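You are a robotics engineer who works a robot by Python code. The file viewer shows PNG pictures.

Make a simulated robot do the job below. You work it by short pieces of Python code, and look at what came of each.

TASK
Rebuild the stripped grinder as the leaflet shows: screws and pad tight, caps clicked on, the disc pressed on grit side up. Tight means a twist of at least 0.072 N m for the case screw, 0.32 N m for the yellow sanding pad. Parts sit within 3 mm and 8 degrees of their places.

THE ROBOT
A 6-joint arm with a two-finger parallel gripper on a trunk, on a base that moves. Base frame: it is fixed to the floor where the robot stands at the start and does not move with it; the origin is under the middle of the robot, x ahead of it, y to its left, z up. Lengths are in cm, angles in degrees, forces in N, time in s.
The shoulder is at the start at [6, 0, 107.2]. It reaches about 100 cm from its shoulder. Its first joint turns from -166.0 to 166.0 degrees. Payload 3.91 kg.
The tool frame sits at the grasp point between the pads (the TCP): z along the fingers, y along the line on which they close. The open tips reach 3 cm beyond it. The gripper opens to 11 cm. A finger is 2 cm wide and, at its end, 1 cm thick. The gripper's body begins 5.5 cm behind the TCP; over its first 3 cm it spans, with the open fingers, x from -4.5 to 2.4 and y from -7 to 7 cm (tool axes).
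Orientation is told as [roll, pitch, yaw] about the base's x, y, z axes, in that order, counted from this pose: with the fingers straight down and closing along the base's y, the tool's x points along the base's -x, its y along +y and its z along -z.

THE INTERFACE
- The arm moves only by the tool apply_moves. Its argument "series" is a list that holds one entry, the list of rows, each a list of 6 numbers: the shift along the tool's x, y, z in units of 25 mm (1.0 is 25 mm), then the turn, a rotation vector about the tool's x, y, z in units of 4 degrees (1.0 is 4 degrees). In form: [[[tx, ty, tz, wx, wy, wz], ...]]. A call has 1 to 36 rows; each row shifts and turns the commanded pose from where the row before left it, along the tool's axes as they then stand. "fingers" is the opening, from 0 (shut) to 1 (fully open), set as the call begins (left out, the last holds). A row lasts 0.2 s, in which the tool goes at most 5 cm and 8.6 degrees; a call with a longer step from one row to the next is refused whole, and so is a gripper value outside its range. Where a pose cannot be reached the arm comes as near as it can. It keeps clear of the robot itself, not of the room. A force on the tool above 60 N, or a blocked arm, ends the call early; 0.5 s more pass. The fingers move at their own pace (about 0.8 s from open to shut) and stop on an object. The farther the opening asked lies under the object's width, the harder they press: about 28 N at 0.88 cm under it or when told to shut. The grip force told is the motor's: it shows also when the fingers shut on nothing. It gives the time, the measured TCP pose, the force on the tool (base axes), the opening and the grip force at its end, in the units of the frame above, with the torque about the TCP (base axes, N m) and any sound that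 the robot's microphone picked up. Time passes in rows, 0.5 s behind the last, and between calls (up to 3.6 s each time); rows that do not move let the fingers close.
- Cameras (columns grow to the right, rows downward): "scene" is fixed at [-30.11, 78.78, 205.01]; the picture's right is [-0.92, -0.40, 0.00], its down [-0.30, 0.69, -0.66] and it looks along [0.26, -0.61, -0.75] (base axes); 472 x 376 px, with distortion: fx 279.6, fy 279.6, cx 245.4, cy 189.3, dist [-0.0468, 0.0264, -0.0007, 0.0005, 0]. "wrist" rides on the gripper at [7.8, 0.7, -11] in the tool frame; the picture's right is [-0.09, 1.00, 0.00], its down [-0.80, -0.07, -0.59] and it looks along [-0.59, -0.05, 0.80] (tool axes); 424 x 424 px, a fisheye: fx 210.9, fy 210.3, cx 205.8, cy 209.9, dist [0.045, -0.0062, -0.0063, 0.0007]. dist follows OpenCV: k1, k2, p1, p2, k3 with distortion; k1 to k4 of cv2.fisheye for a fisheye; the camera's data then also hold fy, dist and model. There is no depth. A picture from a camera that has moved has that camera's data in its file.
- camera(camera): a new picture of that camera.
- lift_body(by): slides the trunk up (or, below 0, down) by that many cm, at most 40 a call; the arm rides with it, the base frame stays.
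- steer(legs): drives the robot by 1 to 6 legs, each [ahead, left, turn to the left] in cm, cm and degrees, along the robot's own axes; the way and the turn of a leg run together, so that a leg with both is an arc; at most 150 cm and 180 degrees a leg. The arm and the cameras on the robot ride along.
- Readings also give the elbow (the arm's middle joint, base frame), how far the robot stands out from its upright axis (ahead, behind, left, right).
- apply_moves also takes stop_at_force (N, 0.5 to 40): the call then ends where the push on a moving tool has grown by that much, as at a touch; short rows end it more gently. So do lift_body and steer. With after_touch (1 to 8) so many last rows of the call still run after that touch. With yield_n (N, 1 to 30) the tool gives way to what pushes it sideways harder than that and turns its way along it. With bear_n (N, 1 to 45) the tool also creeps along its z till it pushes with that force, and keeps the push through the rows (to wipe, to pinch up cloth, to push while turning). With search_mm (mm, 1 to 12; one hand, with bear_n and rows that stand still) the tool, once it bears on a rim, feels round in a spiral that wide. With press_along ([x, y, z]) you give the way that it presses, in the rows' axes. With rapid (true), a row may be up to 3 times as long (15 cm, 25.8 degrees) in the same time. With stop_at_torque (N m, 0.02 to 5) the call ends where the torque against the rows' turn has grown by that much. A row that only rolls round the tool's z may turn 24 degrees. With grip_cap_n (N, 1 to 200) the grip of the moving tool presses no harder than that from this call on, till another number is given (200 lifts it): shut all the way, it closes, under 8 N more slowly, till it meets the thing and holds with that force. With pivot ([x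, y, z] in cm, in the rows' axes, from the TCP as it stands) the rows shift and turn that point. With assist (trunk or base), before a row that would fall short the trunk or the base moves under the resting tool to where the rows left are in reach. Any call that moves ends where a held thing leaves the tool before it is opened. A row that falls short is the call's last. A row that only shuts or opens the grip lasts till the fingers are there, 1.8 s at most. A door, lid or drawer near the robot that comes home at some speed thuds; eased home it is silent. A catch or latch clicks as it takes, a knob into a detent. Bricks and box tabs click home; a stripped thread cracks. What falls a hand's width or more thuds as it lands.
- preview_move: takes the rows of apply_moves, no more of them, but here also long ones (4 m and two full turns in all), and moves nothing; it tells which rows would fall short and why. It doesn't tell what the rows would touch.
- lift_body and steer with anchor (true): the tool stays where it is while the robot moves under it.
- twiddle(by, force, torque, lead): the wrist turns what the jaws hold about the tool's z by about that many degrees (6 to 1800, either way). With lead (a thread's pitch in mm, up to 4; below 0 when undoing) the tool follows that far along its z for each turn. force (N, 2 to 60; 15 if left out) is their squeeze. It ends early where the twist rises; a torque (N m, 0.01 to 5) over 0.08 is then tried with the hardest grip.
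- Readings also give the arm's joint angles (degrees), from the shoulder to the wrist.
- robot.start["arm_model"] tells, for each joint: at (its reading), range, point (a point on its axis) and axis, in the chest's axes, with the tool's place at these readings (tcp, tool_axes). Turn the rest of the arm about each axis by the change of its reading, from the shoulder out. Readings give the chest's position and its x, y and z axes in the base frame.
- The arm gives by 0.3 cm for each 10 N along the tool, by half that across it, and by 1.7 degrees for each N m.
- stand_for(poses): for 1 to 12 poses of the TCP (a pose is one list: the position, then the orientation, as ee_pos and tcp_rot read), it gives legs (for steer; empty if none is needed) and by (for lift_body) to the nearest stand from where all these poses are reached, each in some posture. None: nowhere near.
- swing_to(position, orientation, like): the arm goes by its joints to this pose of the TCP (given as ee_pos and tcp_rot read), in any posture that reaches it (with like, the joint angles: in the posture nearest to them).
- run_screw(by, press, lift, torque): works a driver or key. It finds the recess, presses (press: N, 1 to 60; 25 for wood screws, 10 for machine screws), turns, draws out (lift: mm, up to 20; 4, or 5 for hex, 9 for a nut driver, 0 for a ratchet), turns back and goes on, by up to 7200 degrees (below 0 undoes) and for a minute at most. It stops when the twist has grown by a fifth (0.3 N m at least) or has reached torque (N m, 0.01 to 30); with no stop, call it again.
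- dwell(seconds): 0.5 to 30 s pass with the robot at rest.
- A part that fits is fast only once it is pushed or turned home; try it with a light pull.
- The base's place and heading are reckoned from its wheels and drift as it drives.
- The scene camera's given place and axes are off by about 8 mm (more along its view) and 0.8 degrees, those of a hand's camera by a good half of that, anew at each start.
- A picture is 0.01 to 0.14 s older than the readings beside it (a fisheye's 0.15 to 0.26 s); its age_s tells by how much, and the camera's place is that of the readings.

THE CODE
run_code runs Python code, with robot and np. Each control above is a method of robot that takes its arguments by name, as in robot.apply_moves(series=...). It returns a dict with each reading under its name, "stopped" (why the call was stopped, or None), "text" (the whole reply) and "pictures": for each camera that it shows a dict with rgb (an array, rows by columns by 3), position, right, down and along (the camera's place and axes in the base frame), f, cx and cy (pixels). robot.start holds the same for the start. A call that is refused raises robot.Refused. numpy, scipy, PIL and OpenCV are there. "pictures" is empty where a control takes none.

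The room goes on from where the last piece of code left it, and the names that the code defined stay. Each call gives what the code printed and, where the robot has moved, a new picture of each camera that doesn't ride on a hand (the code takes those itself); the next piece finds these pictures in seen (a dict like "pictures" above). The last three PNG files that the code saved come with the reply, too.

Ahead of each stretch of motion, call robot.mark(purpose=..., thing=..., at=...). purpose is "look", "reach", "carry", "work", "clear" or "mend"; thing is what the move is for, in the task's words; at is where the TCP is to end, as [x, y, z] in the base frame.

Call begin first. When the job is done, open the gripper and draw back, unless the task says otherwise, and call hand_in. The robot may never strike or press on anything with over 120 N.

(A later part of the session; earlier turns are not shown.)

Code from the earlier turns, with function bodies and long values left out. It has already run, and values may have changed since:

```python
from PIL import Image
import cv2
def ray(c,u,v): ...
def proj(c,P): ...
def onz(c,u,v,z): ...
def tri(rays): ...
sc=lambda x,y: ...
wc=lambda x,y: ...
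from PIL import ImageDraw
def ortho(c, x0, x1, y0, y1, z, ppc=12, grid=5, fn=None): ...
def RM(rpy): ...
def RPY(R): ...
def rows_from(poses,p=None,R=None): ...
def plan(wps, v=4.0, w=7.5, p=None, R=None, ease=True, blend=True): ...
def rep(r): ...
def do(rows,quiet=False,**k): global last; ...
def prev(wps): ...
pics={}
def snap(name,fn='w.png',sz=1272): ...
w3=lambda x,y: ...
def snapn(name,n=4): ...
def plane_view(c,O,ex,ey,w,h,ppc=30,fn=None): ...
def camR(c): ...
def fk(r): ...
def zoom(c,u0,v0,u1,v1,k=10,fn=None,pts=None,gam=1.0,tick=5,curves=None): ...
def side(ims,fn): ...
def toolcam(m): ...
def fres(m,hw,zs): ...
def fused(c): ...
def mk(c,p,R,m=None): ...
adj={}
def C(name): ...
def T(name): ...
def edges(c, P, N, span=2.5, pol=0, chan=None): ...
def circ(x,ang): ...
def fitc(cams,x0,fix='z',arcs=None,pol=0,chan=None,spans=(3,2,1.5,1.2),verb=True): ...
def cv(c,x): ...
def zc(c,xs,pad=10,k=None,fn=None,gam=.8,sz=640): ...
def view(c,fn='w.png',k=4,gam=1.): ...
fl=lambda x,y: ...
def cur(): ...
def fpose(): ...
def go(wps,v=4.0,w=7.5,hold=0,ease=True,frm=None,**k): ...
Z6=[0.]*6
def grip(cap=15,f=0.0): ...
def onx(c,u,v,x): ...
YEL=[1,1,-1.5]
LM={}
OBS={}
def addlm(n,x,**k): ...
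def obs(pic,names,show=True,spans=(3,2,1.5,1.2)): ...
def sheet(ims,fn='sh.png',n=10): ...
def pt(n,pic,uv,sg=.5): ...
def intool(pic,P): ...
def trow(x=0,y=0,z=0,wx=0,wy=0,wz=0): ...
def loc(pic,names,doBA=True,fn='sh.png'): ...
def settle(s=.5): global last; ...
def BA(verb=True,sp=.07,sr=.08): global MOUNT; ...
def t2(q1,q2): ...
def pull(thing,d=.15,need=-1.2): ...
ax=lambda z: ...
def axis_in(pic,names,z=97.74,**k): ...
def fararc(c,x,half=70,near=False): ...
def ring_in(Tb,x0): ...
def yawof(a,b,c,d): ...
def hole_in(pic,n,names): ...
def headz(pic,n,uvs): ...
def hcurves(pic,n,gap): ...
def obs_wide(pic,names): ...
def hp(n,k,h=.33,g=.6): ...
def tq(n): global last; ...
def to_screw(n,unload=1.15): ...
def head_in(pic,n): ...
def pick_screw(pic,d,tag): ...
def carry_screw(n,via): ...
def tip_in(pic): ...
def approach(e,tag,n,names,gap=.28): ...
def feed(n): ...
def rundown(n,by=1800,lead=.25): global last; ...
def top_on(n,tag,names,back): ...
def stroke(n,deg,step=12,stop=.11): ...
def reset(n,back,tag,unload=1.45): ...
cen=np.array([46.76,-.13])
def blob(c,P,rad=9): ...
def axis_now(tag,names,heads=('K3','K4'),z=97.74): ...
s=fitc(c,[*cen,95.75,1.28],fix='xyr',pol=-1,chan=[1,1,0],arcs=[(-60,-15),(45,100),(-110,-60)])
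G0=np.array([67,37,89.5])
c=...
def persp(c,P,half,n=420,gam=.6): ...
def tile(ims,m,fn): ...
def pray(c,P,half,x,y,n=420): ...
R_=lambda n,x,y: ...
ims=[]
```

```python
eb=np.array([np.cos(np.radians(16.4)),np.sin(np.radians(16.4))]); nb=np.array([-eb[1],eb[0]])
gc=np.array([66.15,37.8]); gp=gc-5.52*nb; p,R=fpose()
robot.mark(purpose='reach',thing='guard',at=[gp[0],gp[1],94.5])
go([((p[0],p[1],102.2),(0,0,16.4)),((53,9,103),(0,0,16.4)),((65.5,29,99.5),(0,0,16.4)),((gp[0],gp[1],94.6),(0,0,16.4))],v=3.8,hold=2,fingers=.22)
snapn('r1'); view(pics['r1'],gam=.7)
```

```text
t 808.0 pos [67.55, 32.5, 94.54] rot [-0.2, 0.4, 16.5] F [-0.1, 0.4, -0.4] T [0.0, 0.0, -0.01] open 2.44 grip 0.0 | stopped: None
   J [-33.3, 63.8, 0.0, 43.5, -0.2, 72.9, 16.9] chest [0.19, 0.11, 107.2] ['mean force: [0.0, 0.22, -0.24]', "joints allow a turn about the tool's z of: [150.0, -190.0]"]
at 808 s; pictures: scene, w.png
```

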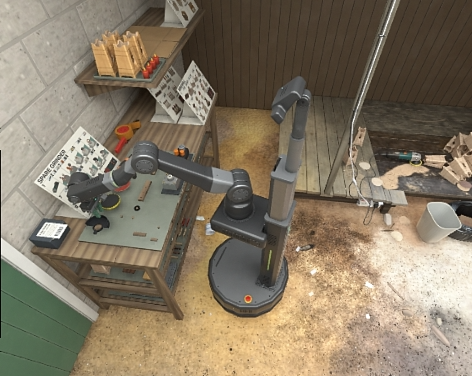

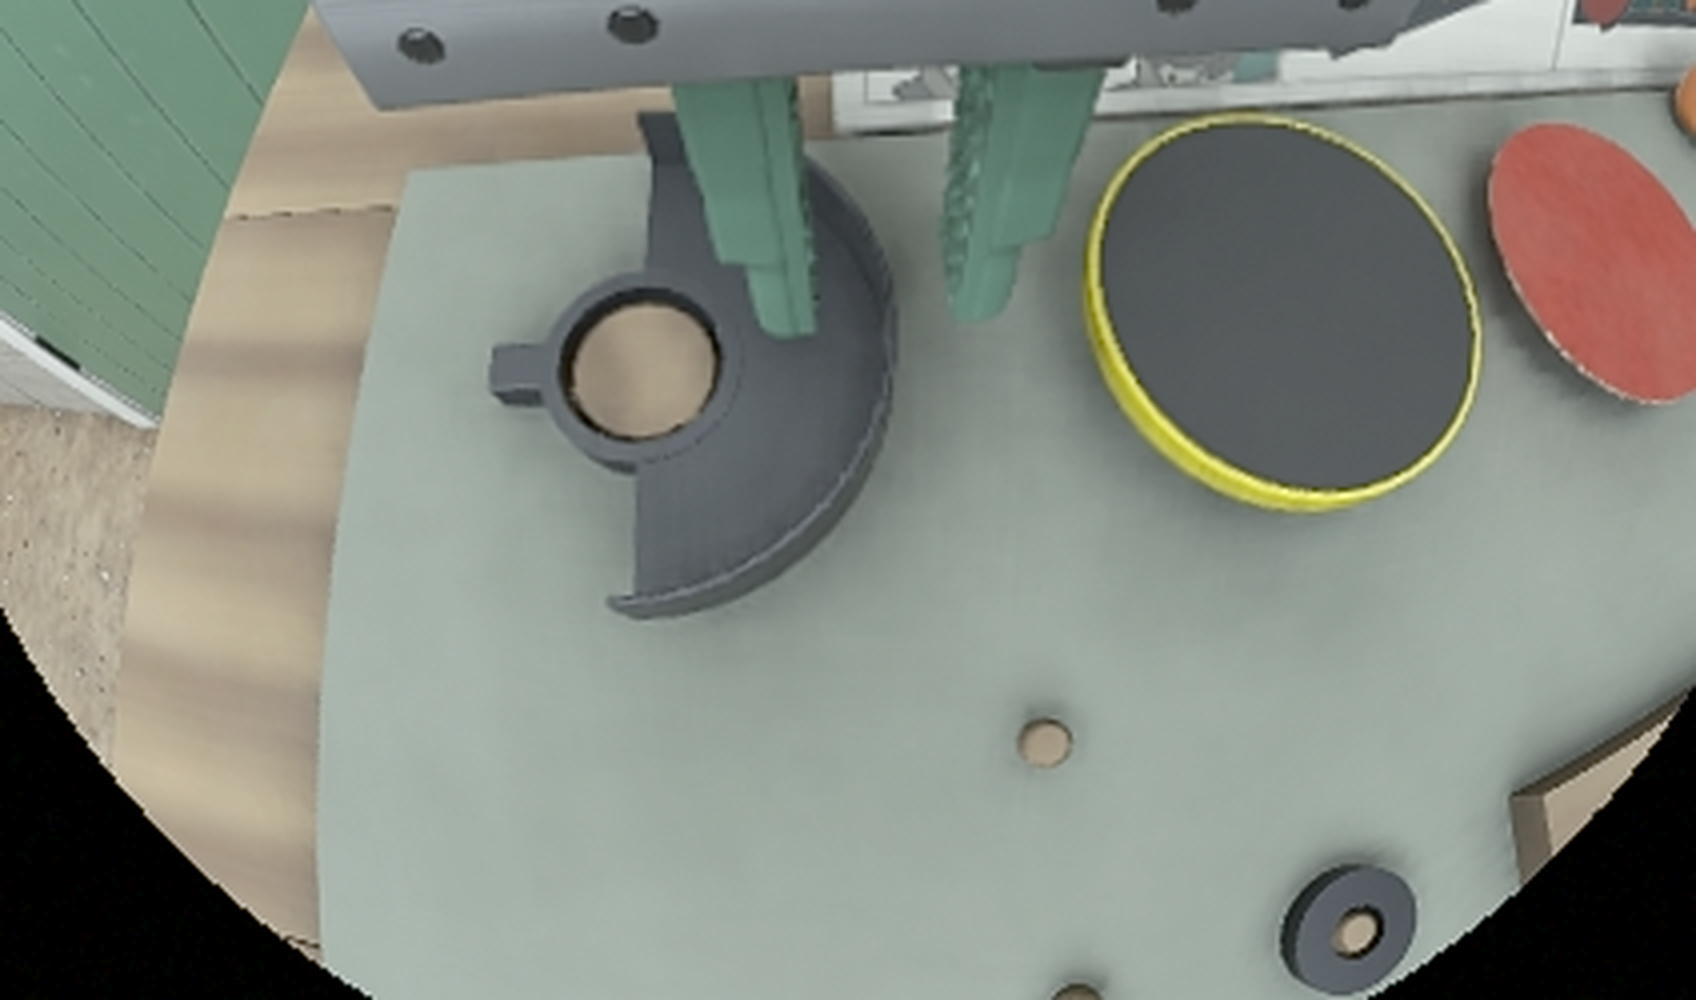

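```python
loc('r1',['flange']); c=C('r1')
ci=fitc(c,[66.15,37.8,88.3,1.95],fix='z',pol=1,chan=[1,1,1],arcs=[(-40,130)],spans=(3,2,1.5,1.2))
ci=fitc([c,C('c3'),C('n1')],ci,fix='',pol=1,chan=[1,1,1],arcs=[[(-40,130)],[(-60,10)],[(70,150)]],spans=(1.5,1.2,1.2))
wo=fitc(c,[ci[0],ci[1],90.0,5.65],fix='xyz',arcs=[(-160,-40)],pol=0,chan=[1,1,1],spans=(2,1.5,1.2))
print('edge pts',[onz(c,*fl(*q),z) for q,z in (((636,590),88.3),((637,470),88.3),((646,265),88.3),((651,165),88.3),((607,601),90),((639,114),90),((492,348),88.2),((489,391),88.2))])
zoom(pics['r1'],190,85,310,230,7,'z.png',gam=.6,curves=[cv(c,ci),cv(c,[ci[0],ci[1],90,5.65]),cv(c,[ci[0],ci[1],ci[2],2.45])])
print(intool('r1',ci))
```

```text
mount [-0.08  0.21 -0.35  0.16 -0.29  0.14] rms 0.5
r1 pose [67.55 32.59 94.49] [-0.24  0.36 16.34] {'flange': 0.1}
circle [66.013, 37.778, 88.3, 1.936] med res px 0.10
circle [66.102, 37.86, 88.105, 1.94] med res px 0.14
circle [66.102, 37.86, 90.0, 5.67] med res px 0.23
edge pts [array([61.08, 36.28, 88.3 ]), array([63.57, 37.02, 88.3 ]), array([68.46, 38.44, 88.3 ]), array([71.33, 39.34, 88.3 ]), array([60.61, 36.27, 90.  ]), array([71.66, 39.43, 90.  ]), array([65.46, 41.48, 88.2 ]), array([64.42, 41.1 , 88.2 ])]
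[-0.13  5.5   6.36]
at 808 s; pictures: sh.png, z.png
```

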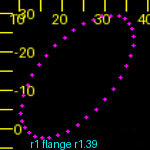

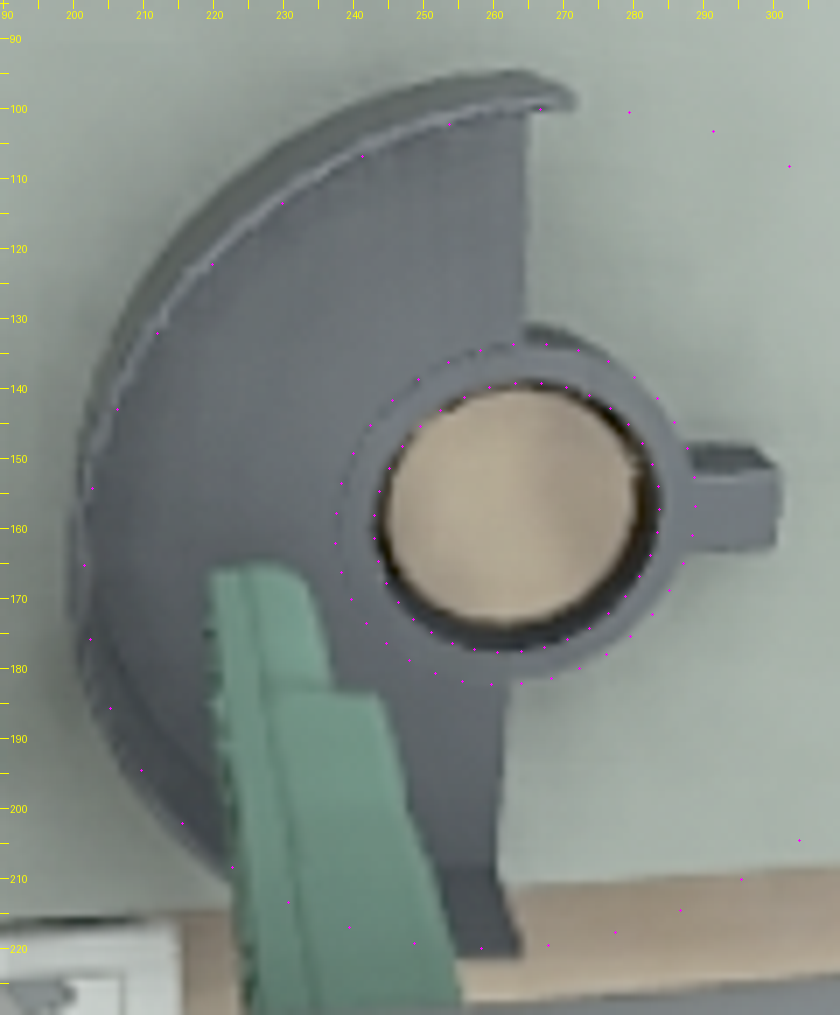

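```python
print(LM['flange']['x'],[p for p in OBS if 'flange' in OBS[p]])
for p_ in OBS: OBS[p_].pop('flange',None)
OBS.pop('r1',None); adj.pop('r1',None); LM.pop('flange'); BA(verb=False)
c=C('r1'); print(c['pose'][0])
ci=fitc([c,C('c3'),C('n1')],ci,fix='',pol=1,chan=[1,1,1],arcs=[[(-40,130)],[(-60,10)],[(70,150)]],spans=(1.5,1.2,1.2)); print(intool('r1',ci))
fl_=fitc([C('n1'),C('m2'),c],[55.65,20.25,87.7,.6],fix='',pol=1,chan=[1,1,1],arcs=[[(-60,60)],[(-60,60)],[(160,300)]],spans=(2,1.5,1.2)) if False else None
fo=fitc([C('n1'),C('m2'),c],[55.65,20.25,87.7,1.5],fix='',pol=1,chan=[1,1,1],arcs=[[(20,150)],[(20,150)],[(190,300)]],spans=(2,1.5,1.2))
pa=fitc([c,C('a2')],[71.5,22,89.3,4.6],fix='',pol=1,chan=YEL,spans=(6,4,2,1.5))
di=fitc([c,C('p1'),C('a2')],[75,9.5,88.5,4.9],fix='',pol=-1,chan=[1,-1,0],arcs=[[(0,200)],[(100,290)],[(0,360)]],spans=(8,6,4,2,1.5))
side([zc(c,[pa],pad=8,sz=500),zc(C('a2'),[pa,di],pad=8,sz=500),zc(C('p1'),[di],pad=8,sz=500)],'z.png')
side([zc(C(n),[fo],pad=8,sz=400) for n in ('n1','m2','r1')],'z2.png')
```

```text
[52.79 16.45 92.31  1.4 ] ['p3', 'r1']
mount [-0.08  0.21 -0.35  0.16 -0.29  0.12] rms 0.5
[67.62 32.55 94.5 ]
circle [66.186, 37.855, 88.047, 1.941] med res px 0.12
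[-0.16  5.52  6.42]
circle [55.645, 20.175, 87.993, 1.419] med res px 0.26
circle [70.551, 22.678, 89.03, 5.138] med res px 0.15
circle [73.488, 10.833, 88.782, 4.958] med res px 0.11
at 808 s; pictures: z.png, z2.png
```

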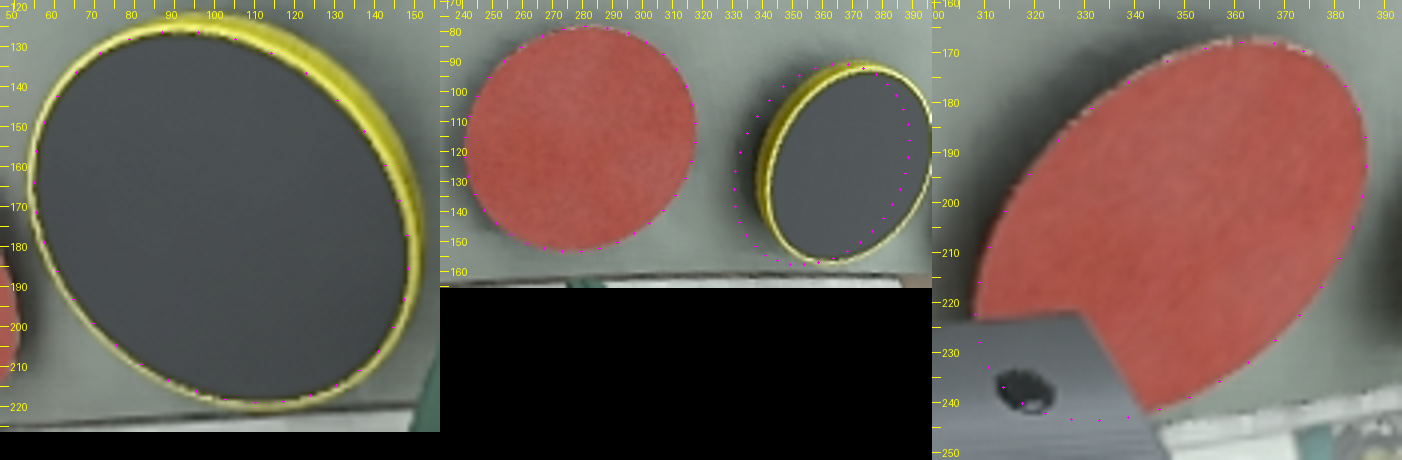

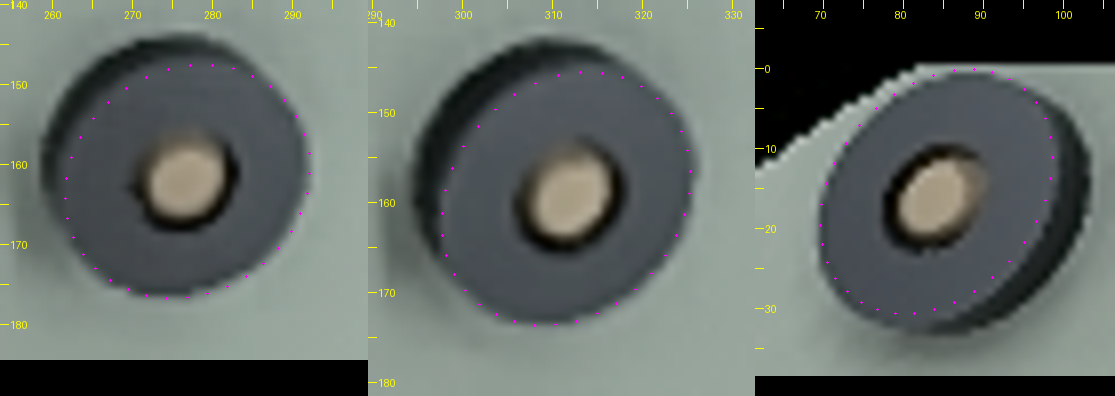

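```python
robot.mark(purpose='reach',thing='guard',at=[67.77,32.5,91.6])
r=do([trow(-.17,-.04,1.2),trow(0,0,1.0),trow(0,0,.7),Z6],quiet=True,fingers=.15)
r=do([Z6,Z6],fingers=0,grip_cap_n=200)
snapn('r2'); view(pics['r2'],gam=.7); Tb=T('r2'); zt=C('r2')['pose'][0][2]-88.05
g1=fitc(Tb,[0,5.56,zt,1.94],fix='zr',pol=1,chan=[1,1,1],arcs=[(30,230)]); zc(Tb,[g1],pad=14,fn='z.png',gam=.6)
```

```text
t 809.7 pos [67.76, 32.58, 91.52] rot [-0.3, 0.1, 16.6] F [-1.7, 0.0, -0.5] T [0.01, 0.05, 0.13] open 0.38 grip 27.6 | stopped: None
   J [-33.2, 66.1, 0.0, 44.0, -0.2, 70.1, 16.7] chest [0.18, 0.12, 107.2] ['mean force: [-1.92, 0.08, -0.07]', "joints allow a turn about the tool's z of: [150.0, -190.0]"]
circle [-0.135, 5.595, 3.413, 1.94] med res px 0.11
at 810 s; pictures: scene, w.png, z.png
```

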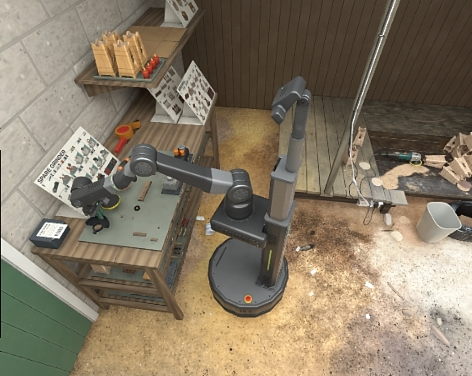

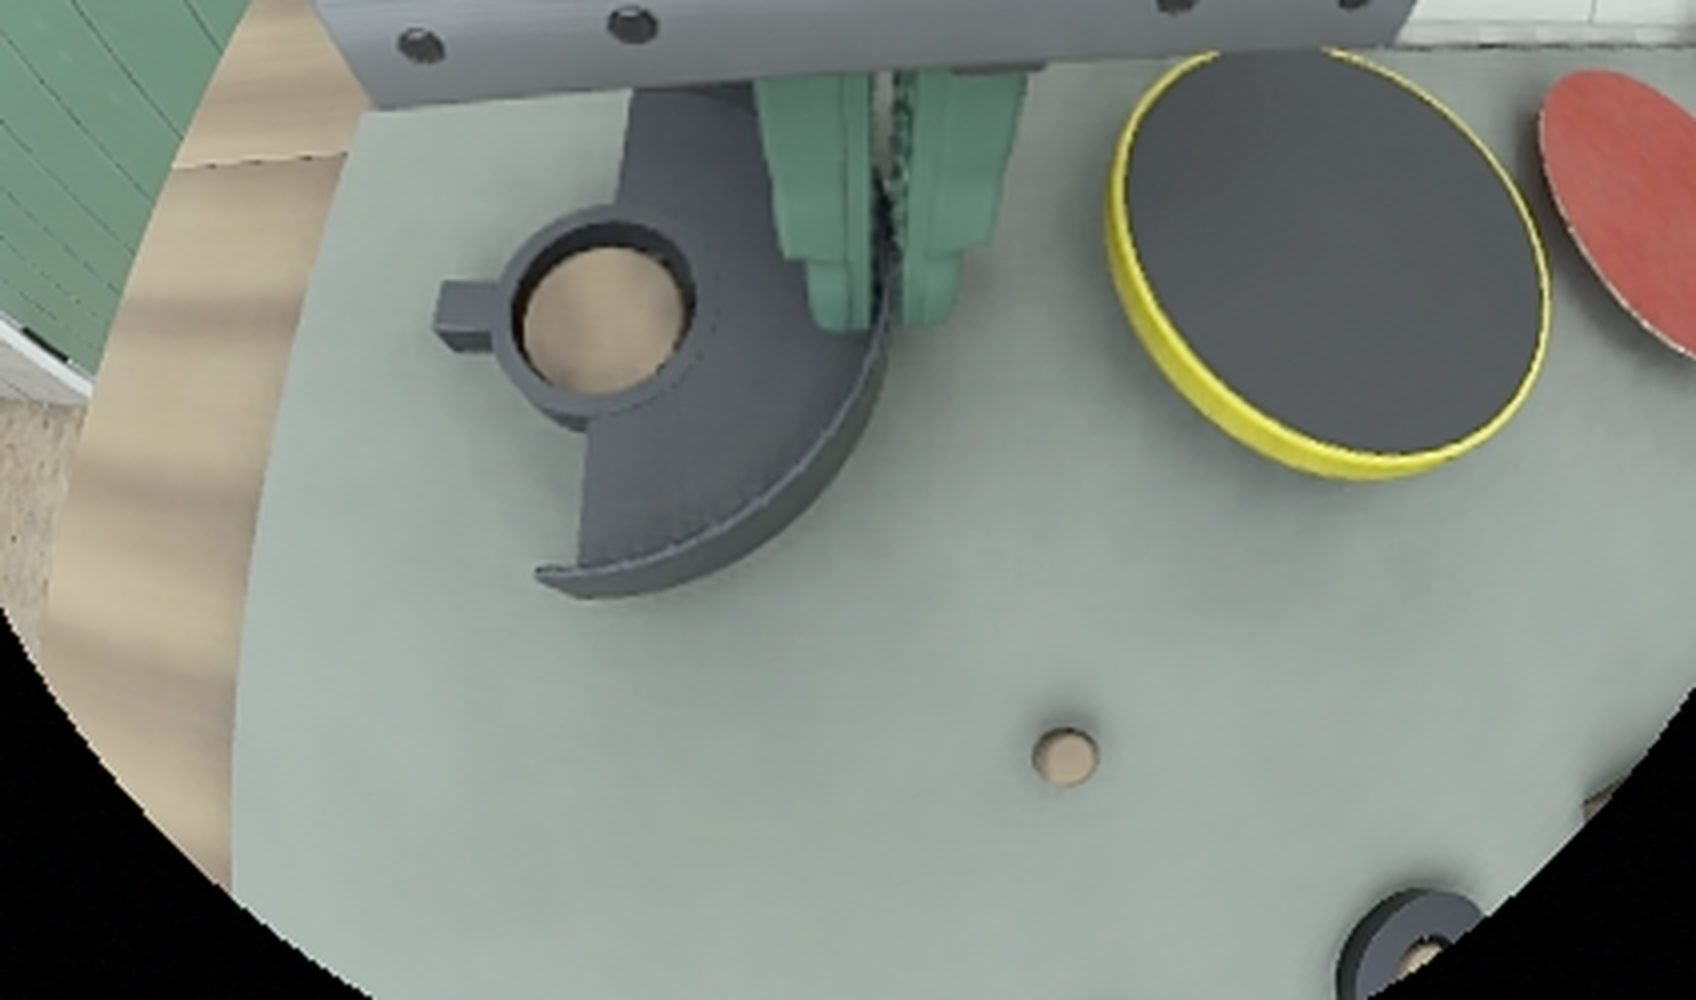

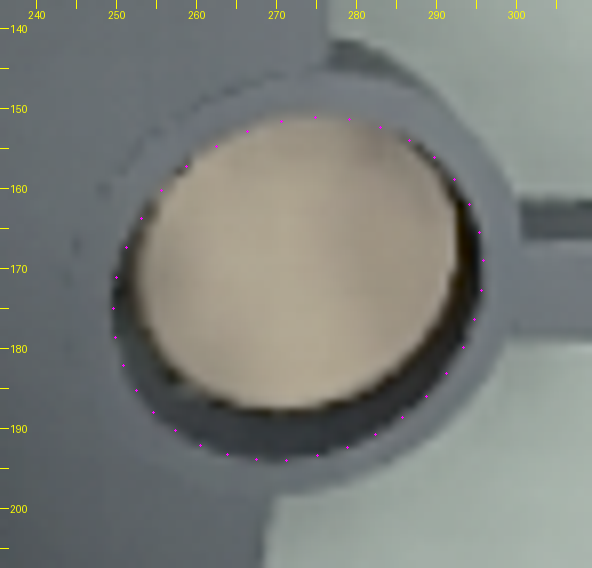

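```python
robot.mark(purpose='carry',thing='guard',at=[48.3,-5.45,101])
r=do([trow(0,0,-.5),trow(0,0,-1.0),trow(0,0,-1.5),trow(0,0,-1.5),Z6,Z6])
snapn('r3'); view(pics['r3'],gam=.7); Tb=T('r3')
g1=fitc(Tb,[-.2,5.56,3.41,1.94],fix='zr',pol=0,chan=[1,1,1],spans=(4,3,2,1.5,1.2)); zc(Tb,[g1],pad=14,fn='z.png',gam=.6)
```

```text
t 811.0 pos [67.83, 32.52, 96.0] rot [-0.1, 0.1, 16.5] F [0.1, 0.6, -1.7] T [-0.03, -0.01, -0.06] open 0.4 grip 28.0 | stopped: None
   J [-33.0, 62.9, 0.0, 42.7, 0.0, 74.5, 16.6] chest [0.21, 0.11, 107.2] ['mean force: [0.16, 0.34, -0.81]', "joints allow a turn about the tool's z of: [150.0, -190.0]"]
circle [-0.158, 5.578, 3.41, 1.94] med res px 0.12
at 811 s; pictures: scene, w.png, z.png
```

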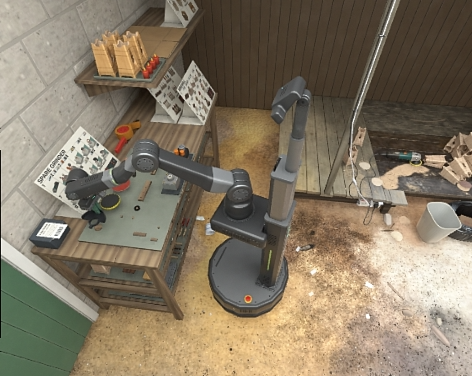

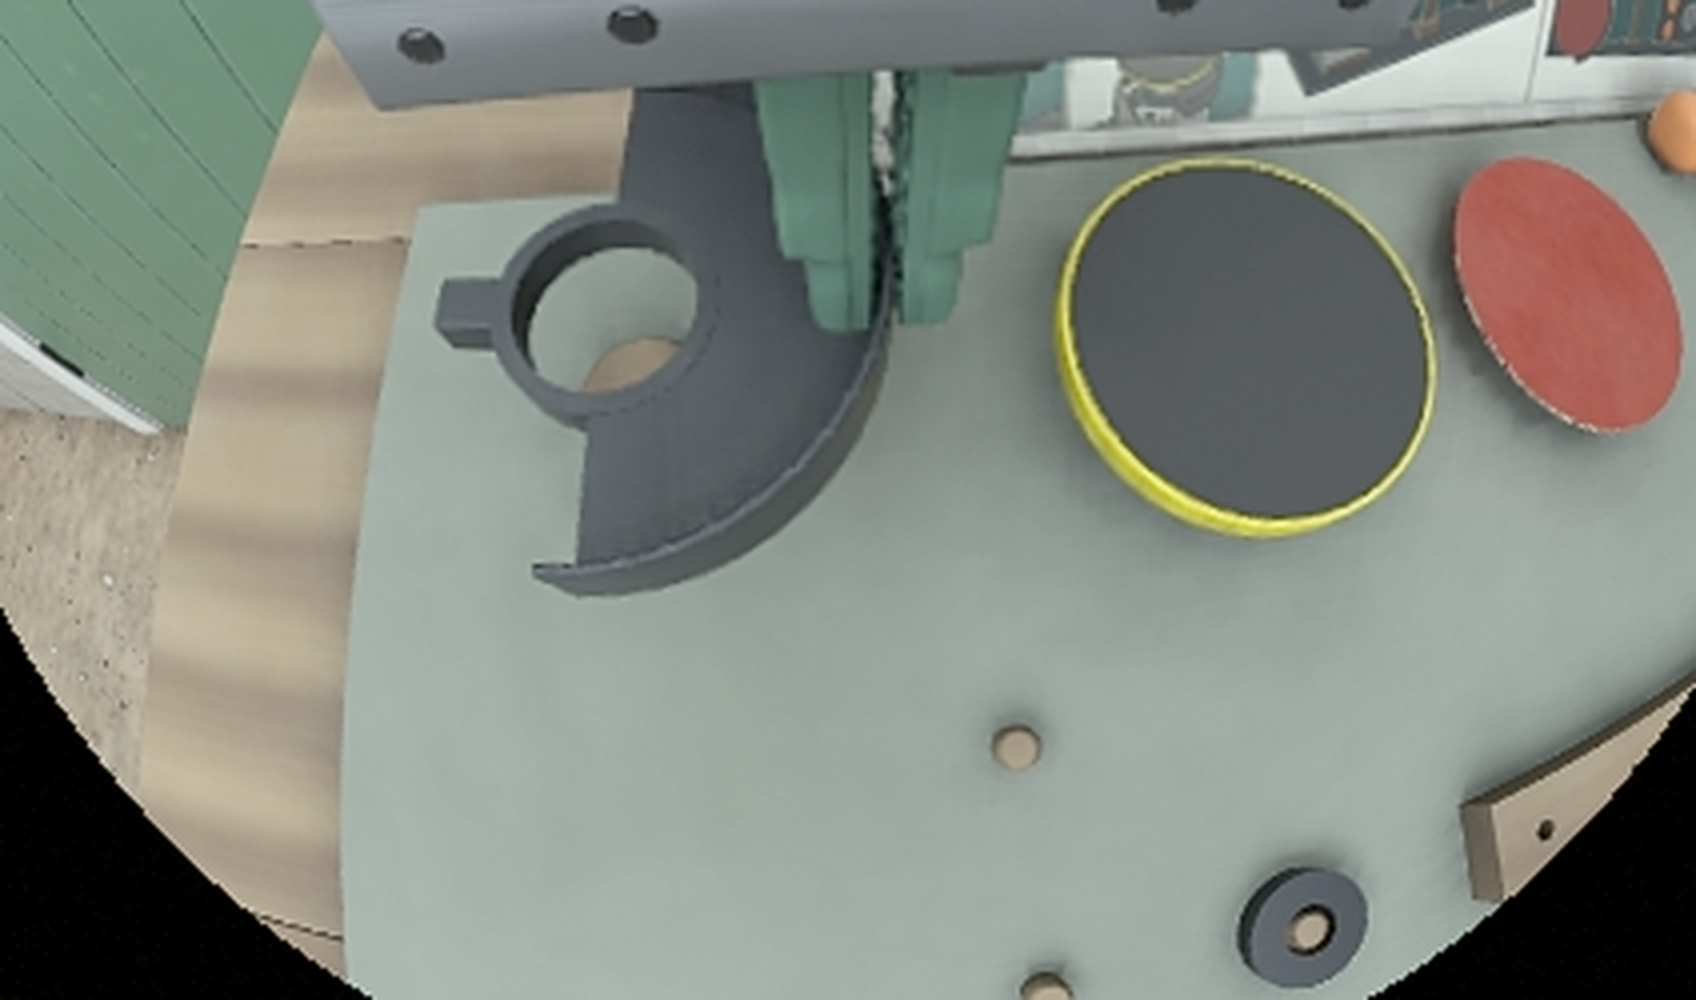

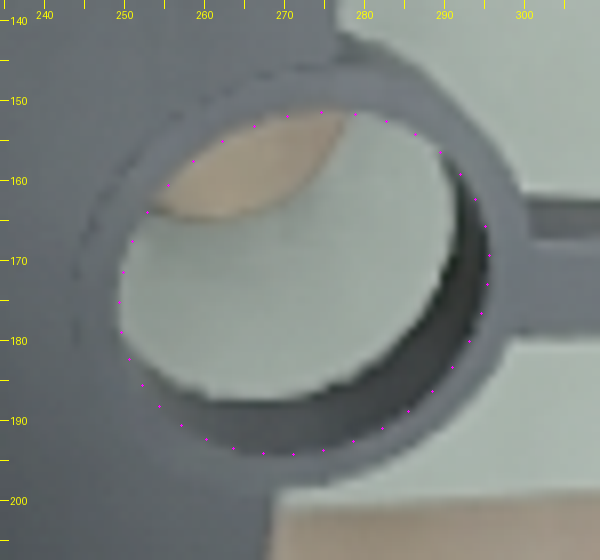

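```python
E=np.array([onz(Tb,*fl(*q),3.41) for q in ((577,560),(586,432),(620,200),(631,95))]); print(E)
hd=np.degrees(np.arctan2(E[0,1]-E[3,1],E[0,0]-E[3,0])); print('edge vs tool x',hd)
yw=16.4+hd
Rg=RM((0,0,yw)); tg=np.array([*cen,0])-Rg@np.array([g1[0],g1[1],0]); print(yw,tg)
p=cur()[0]
go([((66.5,29.5,100.5),(0,0,16.4)),((57,11,104),(0,0,yw)),((tg[0]+.8,tg[1]+1.2,104),(0,0,yw)),((tg[0],tg[1],103.2),(0,0,yw)),((tg[0],tg[1],101.1),(0,0,yw))],v=3.2,hold=2)
snapn('r4'); view(pics['r4'],gam=.7)
```

```text
[[ 5.01  5.75  3.41]
 [ 2.6   5.7   3.41]
 [-2.61  5.37  3.41]
 [-5.63  5.38  3.41]]
edge vs tool x 1.9757733638350188
18.375773363835016 [48.37 -5.47  0.  ]
t 815.7 pos [48.14, -5.47, 101.15] rot [0.0, -0.2, 18.7] F [-0.3, 0.1, -0.7] T [-0.06, 0.0, 0.01] open 0.4 grip 28.1 | stopped: None
   J [-1.4, 28.6, 0.0, 98.6, 0.0, 52.6, -17.1] chest [0.18, -0.06, 107.21] ['mean force: [-0.27, 0.2, -1.26]', "joints allow a turn about the tool's z of: [190.0, -150.0]"]
at 816 s; pictures: scene, w.png
```

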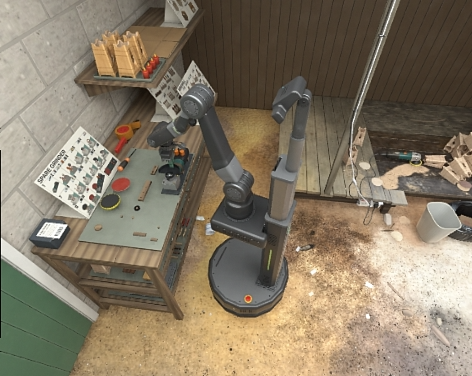

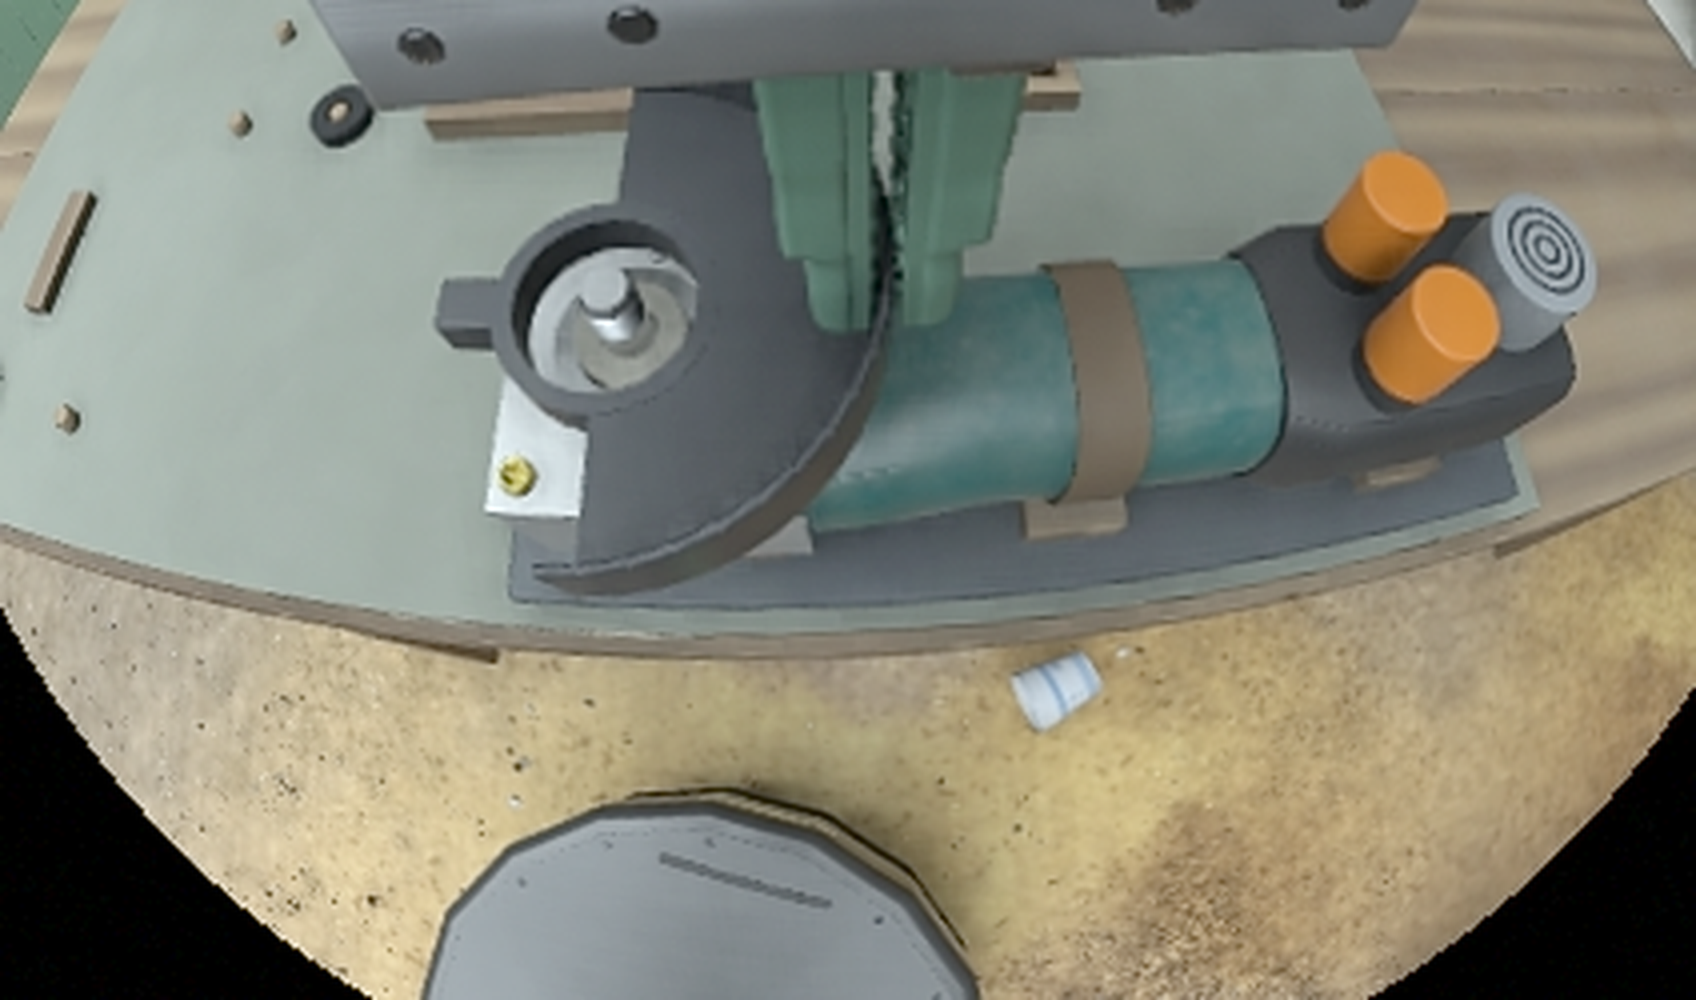

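```python
d=axis_now('r4',['capN','capF','spt'],heads=('K4',),z=95.3); Tb=T('r4'); c=C('r4')
g1=fitc(Tb,[-.16,5.58,3.41,1.94],fix='zr',pol=0,chan=[1,1,1],spans=(2,1.5,1.2))
g2=fitc(Tb,[-.16,5.58,4.6,1.94],fix='xyr',pol=-1,chan=[1,1,1],arcs=[(90,200)],spans=(2,1.5,1.2))
zoom(pics['r4'],240,140,305,205,11,'z.png',gam=.6,curves=[cv(Tb,g1),cv(Tb,g2),cv(Tb,[*d,1.9])])
print(d-g2[:3])
```

```text
mount [-0.08  0.21 -0.35  0.16 -0.29  0.12] rms 0.5
r4 pose [ 48.13  -5.47 101.02] [ 0.   -0.17 18.59] {'capN': 0.0, 'capF': 0.1, 'spt': 0.1}
axis in tool [-0.35  5.5   5.72] at boss [-0.35  5.5   5.72] heads off [[-0.01, 0.04]]
circle [-0.157, 5.574, 3.41, 1.94] med res px 0.12
circle [-0.16, 5.58, 4.561, 1.94] med res px 0.07
[-0.19 -0.08  1.16]
at 816 s; pictures: sh.png, z.png
```

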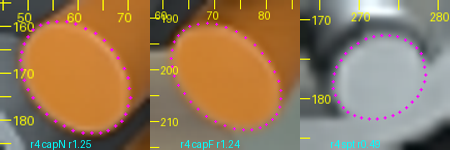

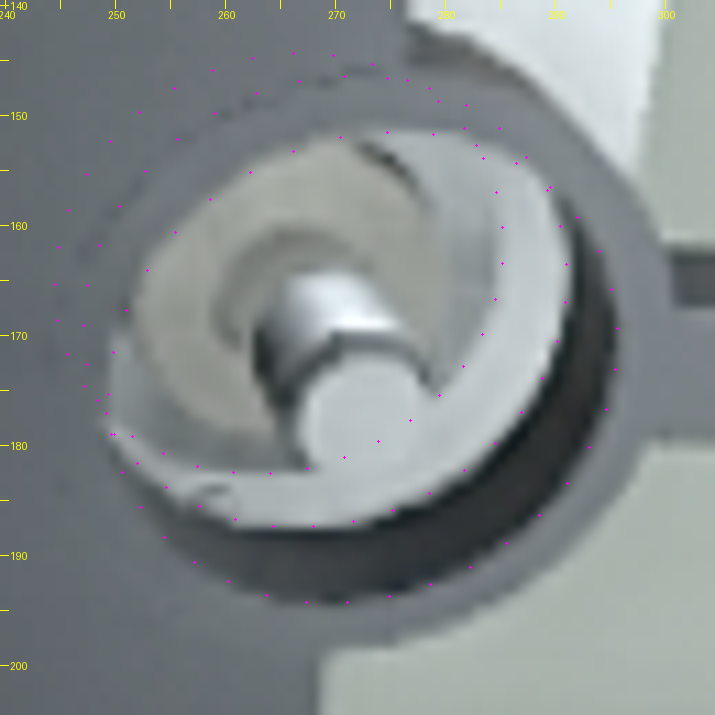

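```python
robot.mark(purpose='carry',thing='guard',at=[48.35,-5.5,98.3])
do([trow(-.17,-.08,.45),trow(0,0,.4),Z6,Z6],quiet=True)
snapn('r5'); d=axis_now('r5',['capN','capF','spt'],heads=('K4',),z=95.3); Tb=T('r5')
zoom(pics['r5'],240,140,305,205,11,'z.png',gam=.6,curves=[cv(Tb,g2),cv(Tb,[*d,1.9])])
print(d-g2[:3])
```

```text
mount [-0.08  0.21 -0.35  0.16 -0.28  0.12] rms 0.5
r5 pose [ 48.38  -5.35 100.21] [-0.   -0.21 18.66] {'capN': 0.0, 'capF': 0.2, 'spt': 0.2}
axis in tool [-0.06  5.44  4.91] at boss [-0.06  5.44  4.91] heads off [[-0.04, 0.01]]
[ 0.1  -0.14  0.35]
at 817 s; pictures: scene, sh.png, z.png
```

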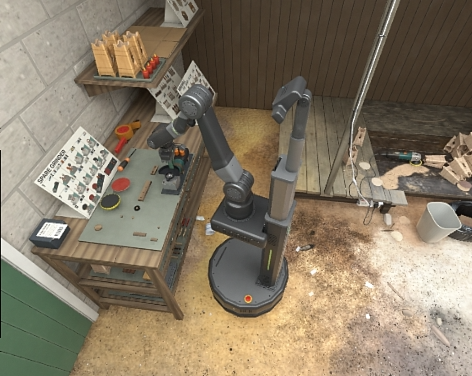

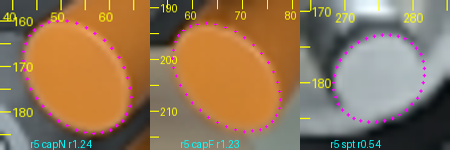

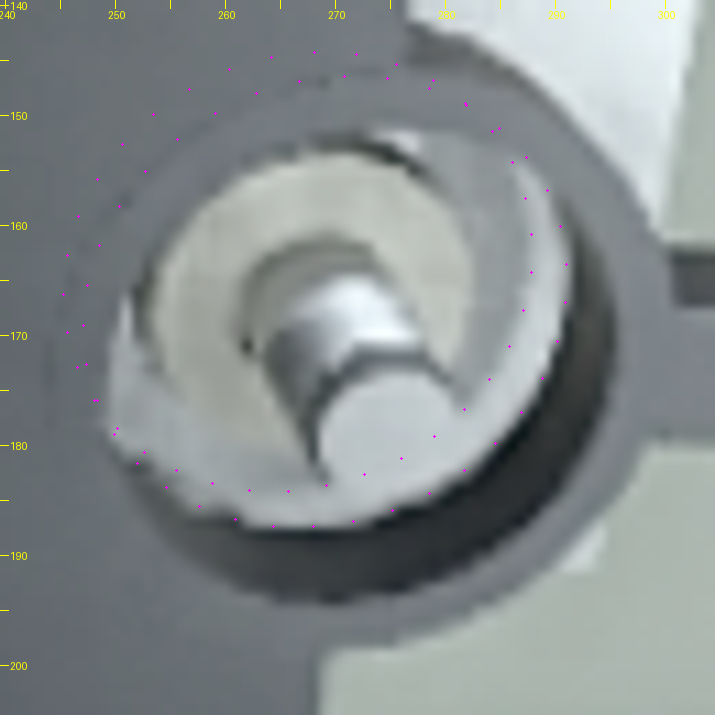

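```python
do([trow(.06,-.11,.1),Z6,Z6],quiet=True)
snapn('r6'); d=axis_now('r6',['capN','capF'],heads=('K4',),z=95.3); Tb=T('r6')
b=fitc(Tb,[*d,1.88],fix='zr',pol=1,chan=[1,1,1],arcs=[(50,210)],spans=(1.5,1.2))
zoom(pics['r6'],240,140,305,205,11,'z.png',gam=.6,curves=[cv(Tb,g2),cv(Tb,b)])
print(d-g2[:3],b[:3]-g2[:3])
```

```text
mount [-0.08  0.21 -0.35  0.16 -0.28  0.12] rms 0.5
r6 pose [ 48.48  -5.52 100.09] [ 0.01 -0.24 18.49] {'capN': 0.1, 'capF': 0.1}
axis in tool [-0.07  5.58  4.79] at boss [-0.07  5.58  4.79] heads off [[0.06, -0.0]]
circle [-0.094, 5.582, 4.79, 1.88] med res px 0.20
[0.09 0.   0.23] [0.07 0.   0.23]
at 817 s; pictures: scene, sh.png, z.png
```

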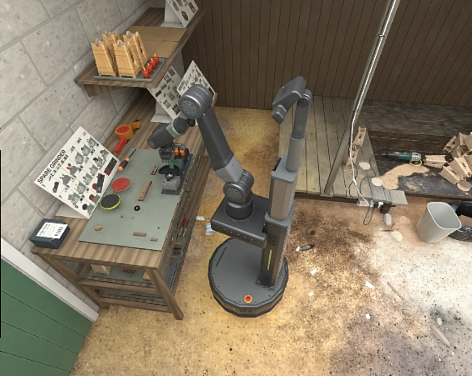

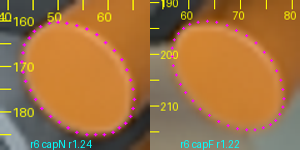

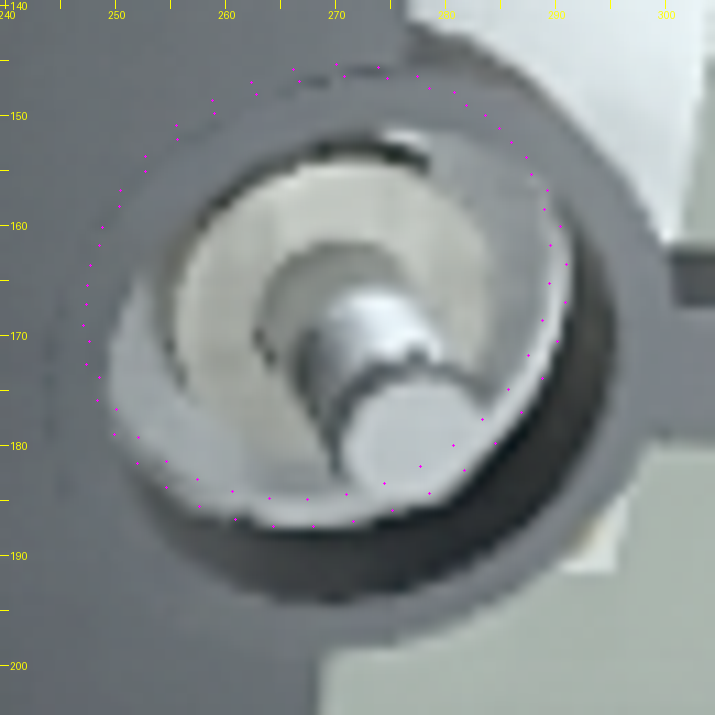

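```python
r=do([trow(.04,0,.08),trow(0,0,.1),trow(0,0,.12)]+[trow(0,0,.22)]*6+[trow(0,0,.12)]*5,stop_at_force=3)
snapn('r7'); d=axis_now('r7',['capN','capF'],heads=('K4',),z=95.3); Tb=T('r7')
g1b=fitc(Tb,[-.16,5.58,3.41,1.94],fix='zr',pol=0,chan=[1,1,1],spans=(2,1.5,1.2))
zoom(pics['r7'],240,140,305,205,11,'z.png',gam=.6,curves=[cv(Tb,g1),cv(Tb,[*d,1.88])]); view(pics['r7'],gam=.7)
```

```text
t 820.4 pos [48.26, -5.7, 98.3] rot [0.0, -0.3, 18.5] F [0.6, -0.3, -0.8] T [-0.04, 0.02, 0.0] open 0.4 grip 28.1 | stopped: stopped in row 13: the force on the tool changed by as much as was asked; the commanded pose now lies on the row's line, as far along as the tool got
   J [-1.3, 31.7, 0.0, 99.7, 0.0, 48.4, -17.3] chest [0.18, -0.06, 107.21] ["joints allow a turn about the tool's z of: [190.0, -150.0]", "stopped in row 13: the force on the tool changed by as much as was asked; the commanded pose now lies on the row's line, as far along as the tool got"]
mount [-0.08  0.21 -0.35  0.16 -0.28  0.12] rms 0.5
r7 pose [48.37 -5.55 98.3 ] [ 0.   -0.22 18.45] {'capN': 0.0, 'capF': 0.1}
axis in tool [-0.18  5.67  3.  ] at boss [-0.18  5.67  3.  ] heads off [[0.02, 0.07]]
circle [-0.424, 5.78, 3.41, 1.94] med res px 0.22
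at 820 s; pictures: scene, sh.png, z.png, w.png
```

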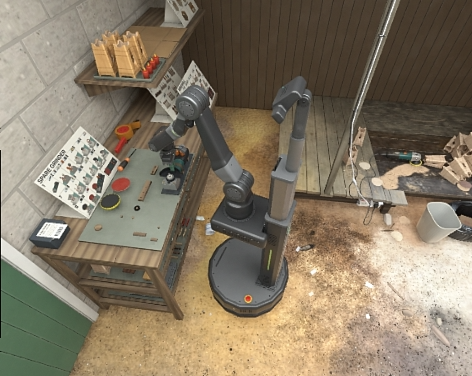

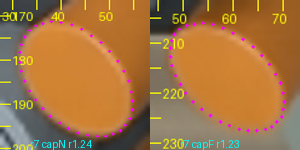

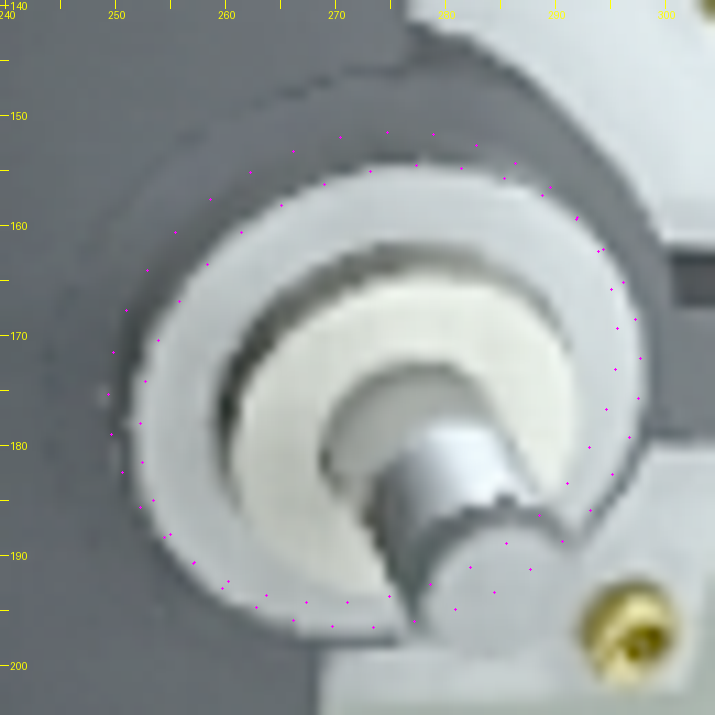

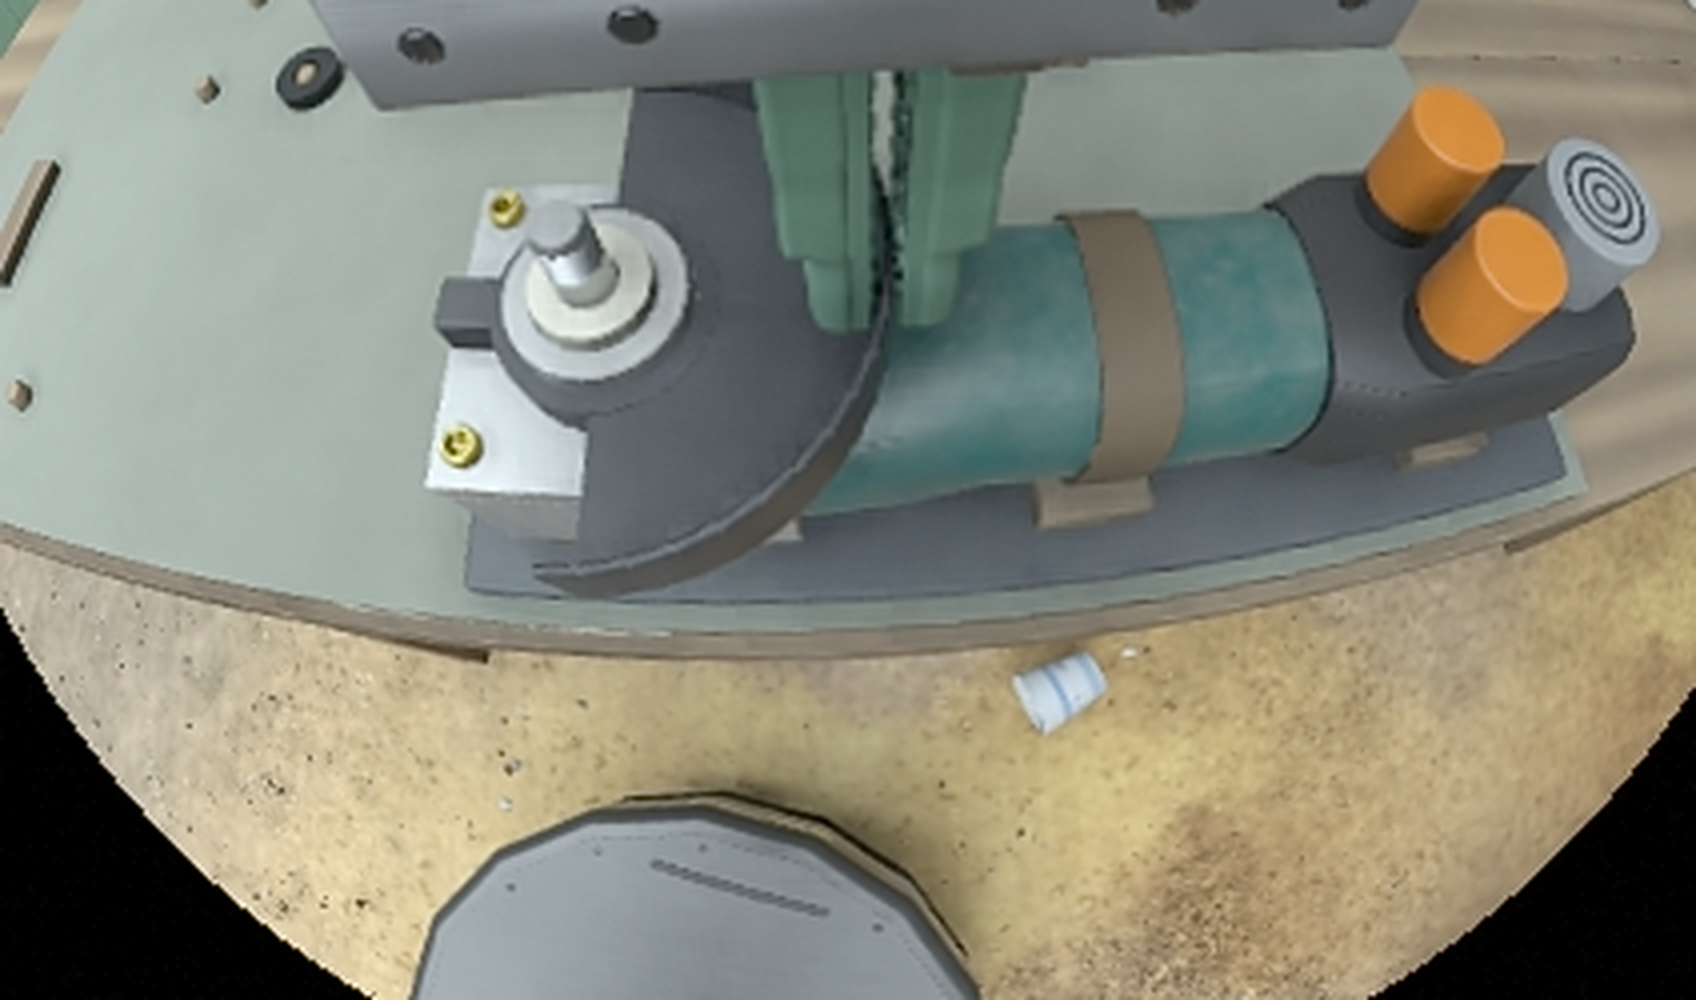

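```python
robot.mark(purpose='clear',thing='guard',at=[48.3,-5.5,102.3])
do([Z6,Z6,Z6],fingers=.2,quiet=True)
r=do([trow(0,0,-1),trow(0,0,-1.6),trow(0,0,-1.4),Z6,Z6])
snapn('r8'); d=axis_now('r8',['capN','capF'],heads=('K4',),z=95.3); c=C('r8'); view(pics['r8'],gam=.7)
a=np.radians(np.arange(-163.6,16.5,6)); W=np.stack([cen[0]+5.65*np.cos(a),cen[1]+5.65*np.sin(a),0*a+96.85],1)
Ed=np.array([[*(cen+t*eb),94.9] for t in np.arange(-5.5,5.6,.5)])
zoom(pics['r8'],190,95,300,220,7,'z.png',gam=.6,curves=[proj(c,W),proj(c,Ed)])
```

```text
t 822.6 pos [48.5, -5.54, 102.25] rot [0.0, -0.3, 18.5] F [0.5, -0.4, -0.1] T [-0.02, 0.01, 0.0] open 2.18 grip 0.2 | stopped: None
   J [-1.4, 27.7, 0.0, 97.4, 0.0, 54.7, -17.2] chest [0.17, -0.06, 107.21] ['mean force: [-0.11, 0.04, 0.75]', "joints allow a turn about the tool's z of: [190.0, -150.0]"]
mount [-0.08  0.21 -0.35  0.16 -0.28  0.12] rms 0.5
r8 pose [ 48.5   -5.49 102.17] [ 0.01 -0.27 18.43] {'capN': 0.1, 'capF': 0.1}
axis in tool [-0.05  5.56  6.87] at boss [-0.05  5.56  6.87] heads off [[0.08, 0.0]]
at 823 s; pictures: scene, sh.png, w.png, z.png
```

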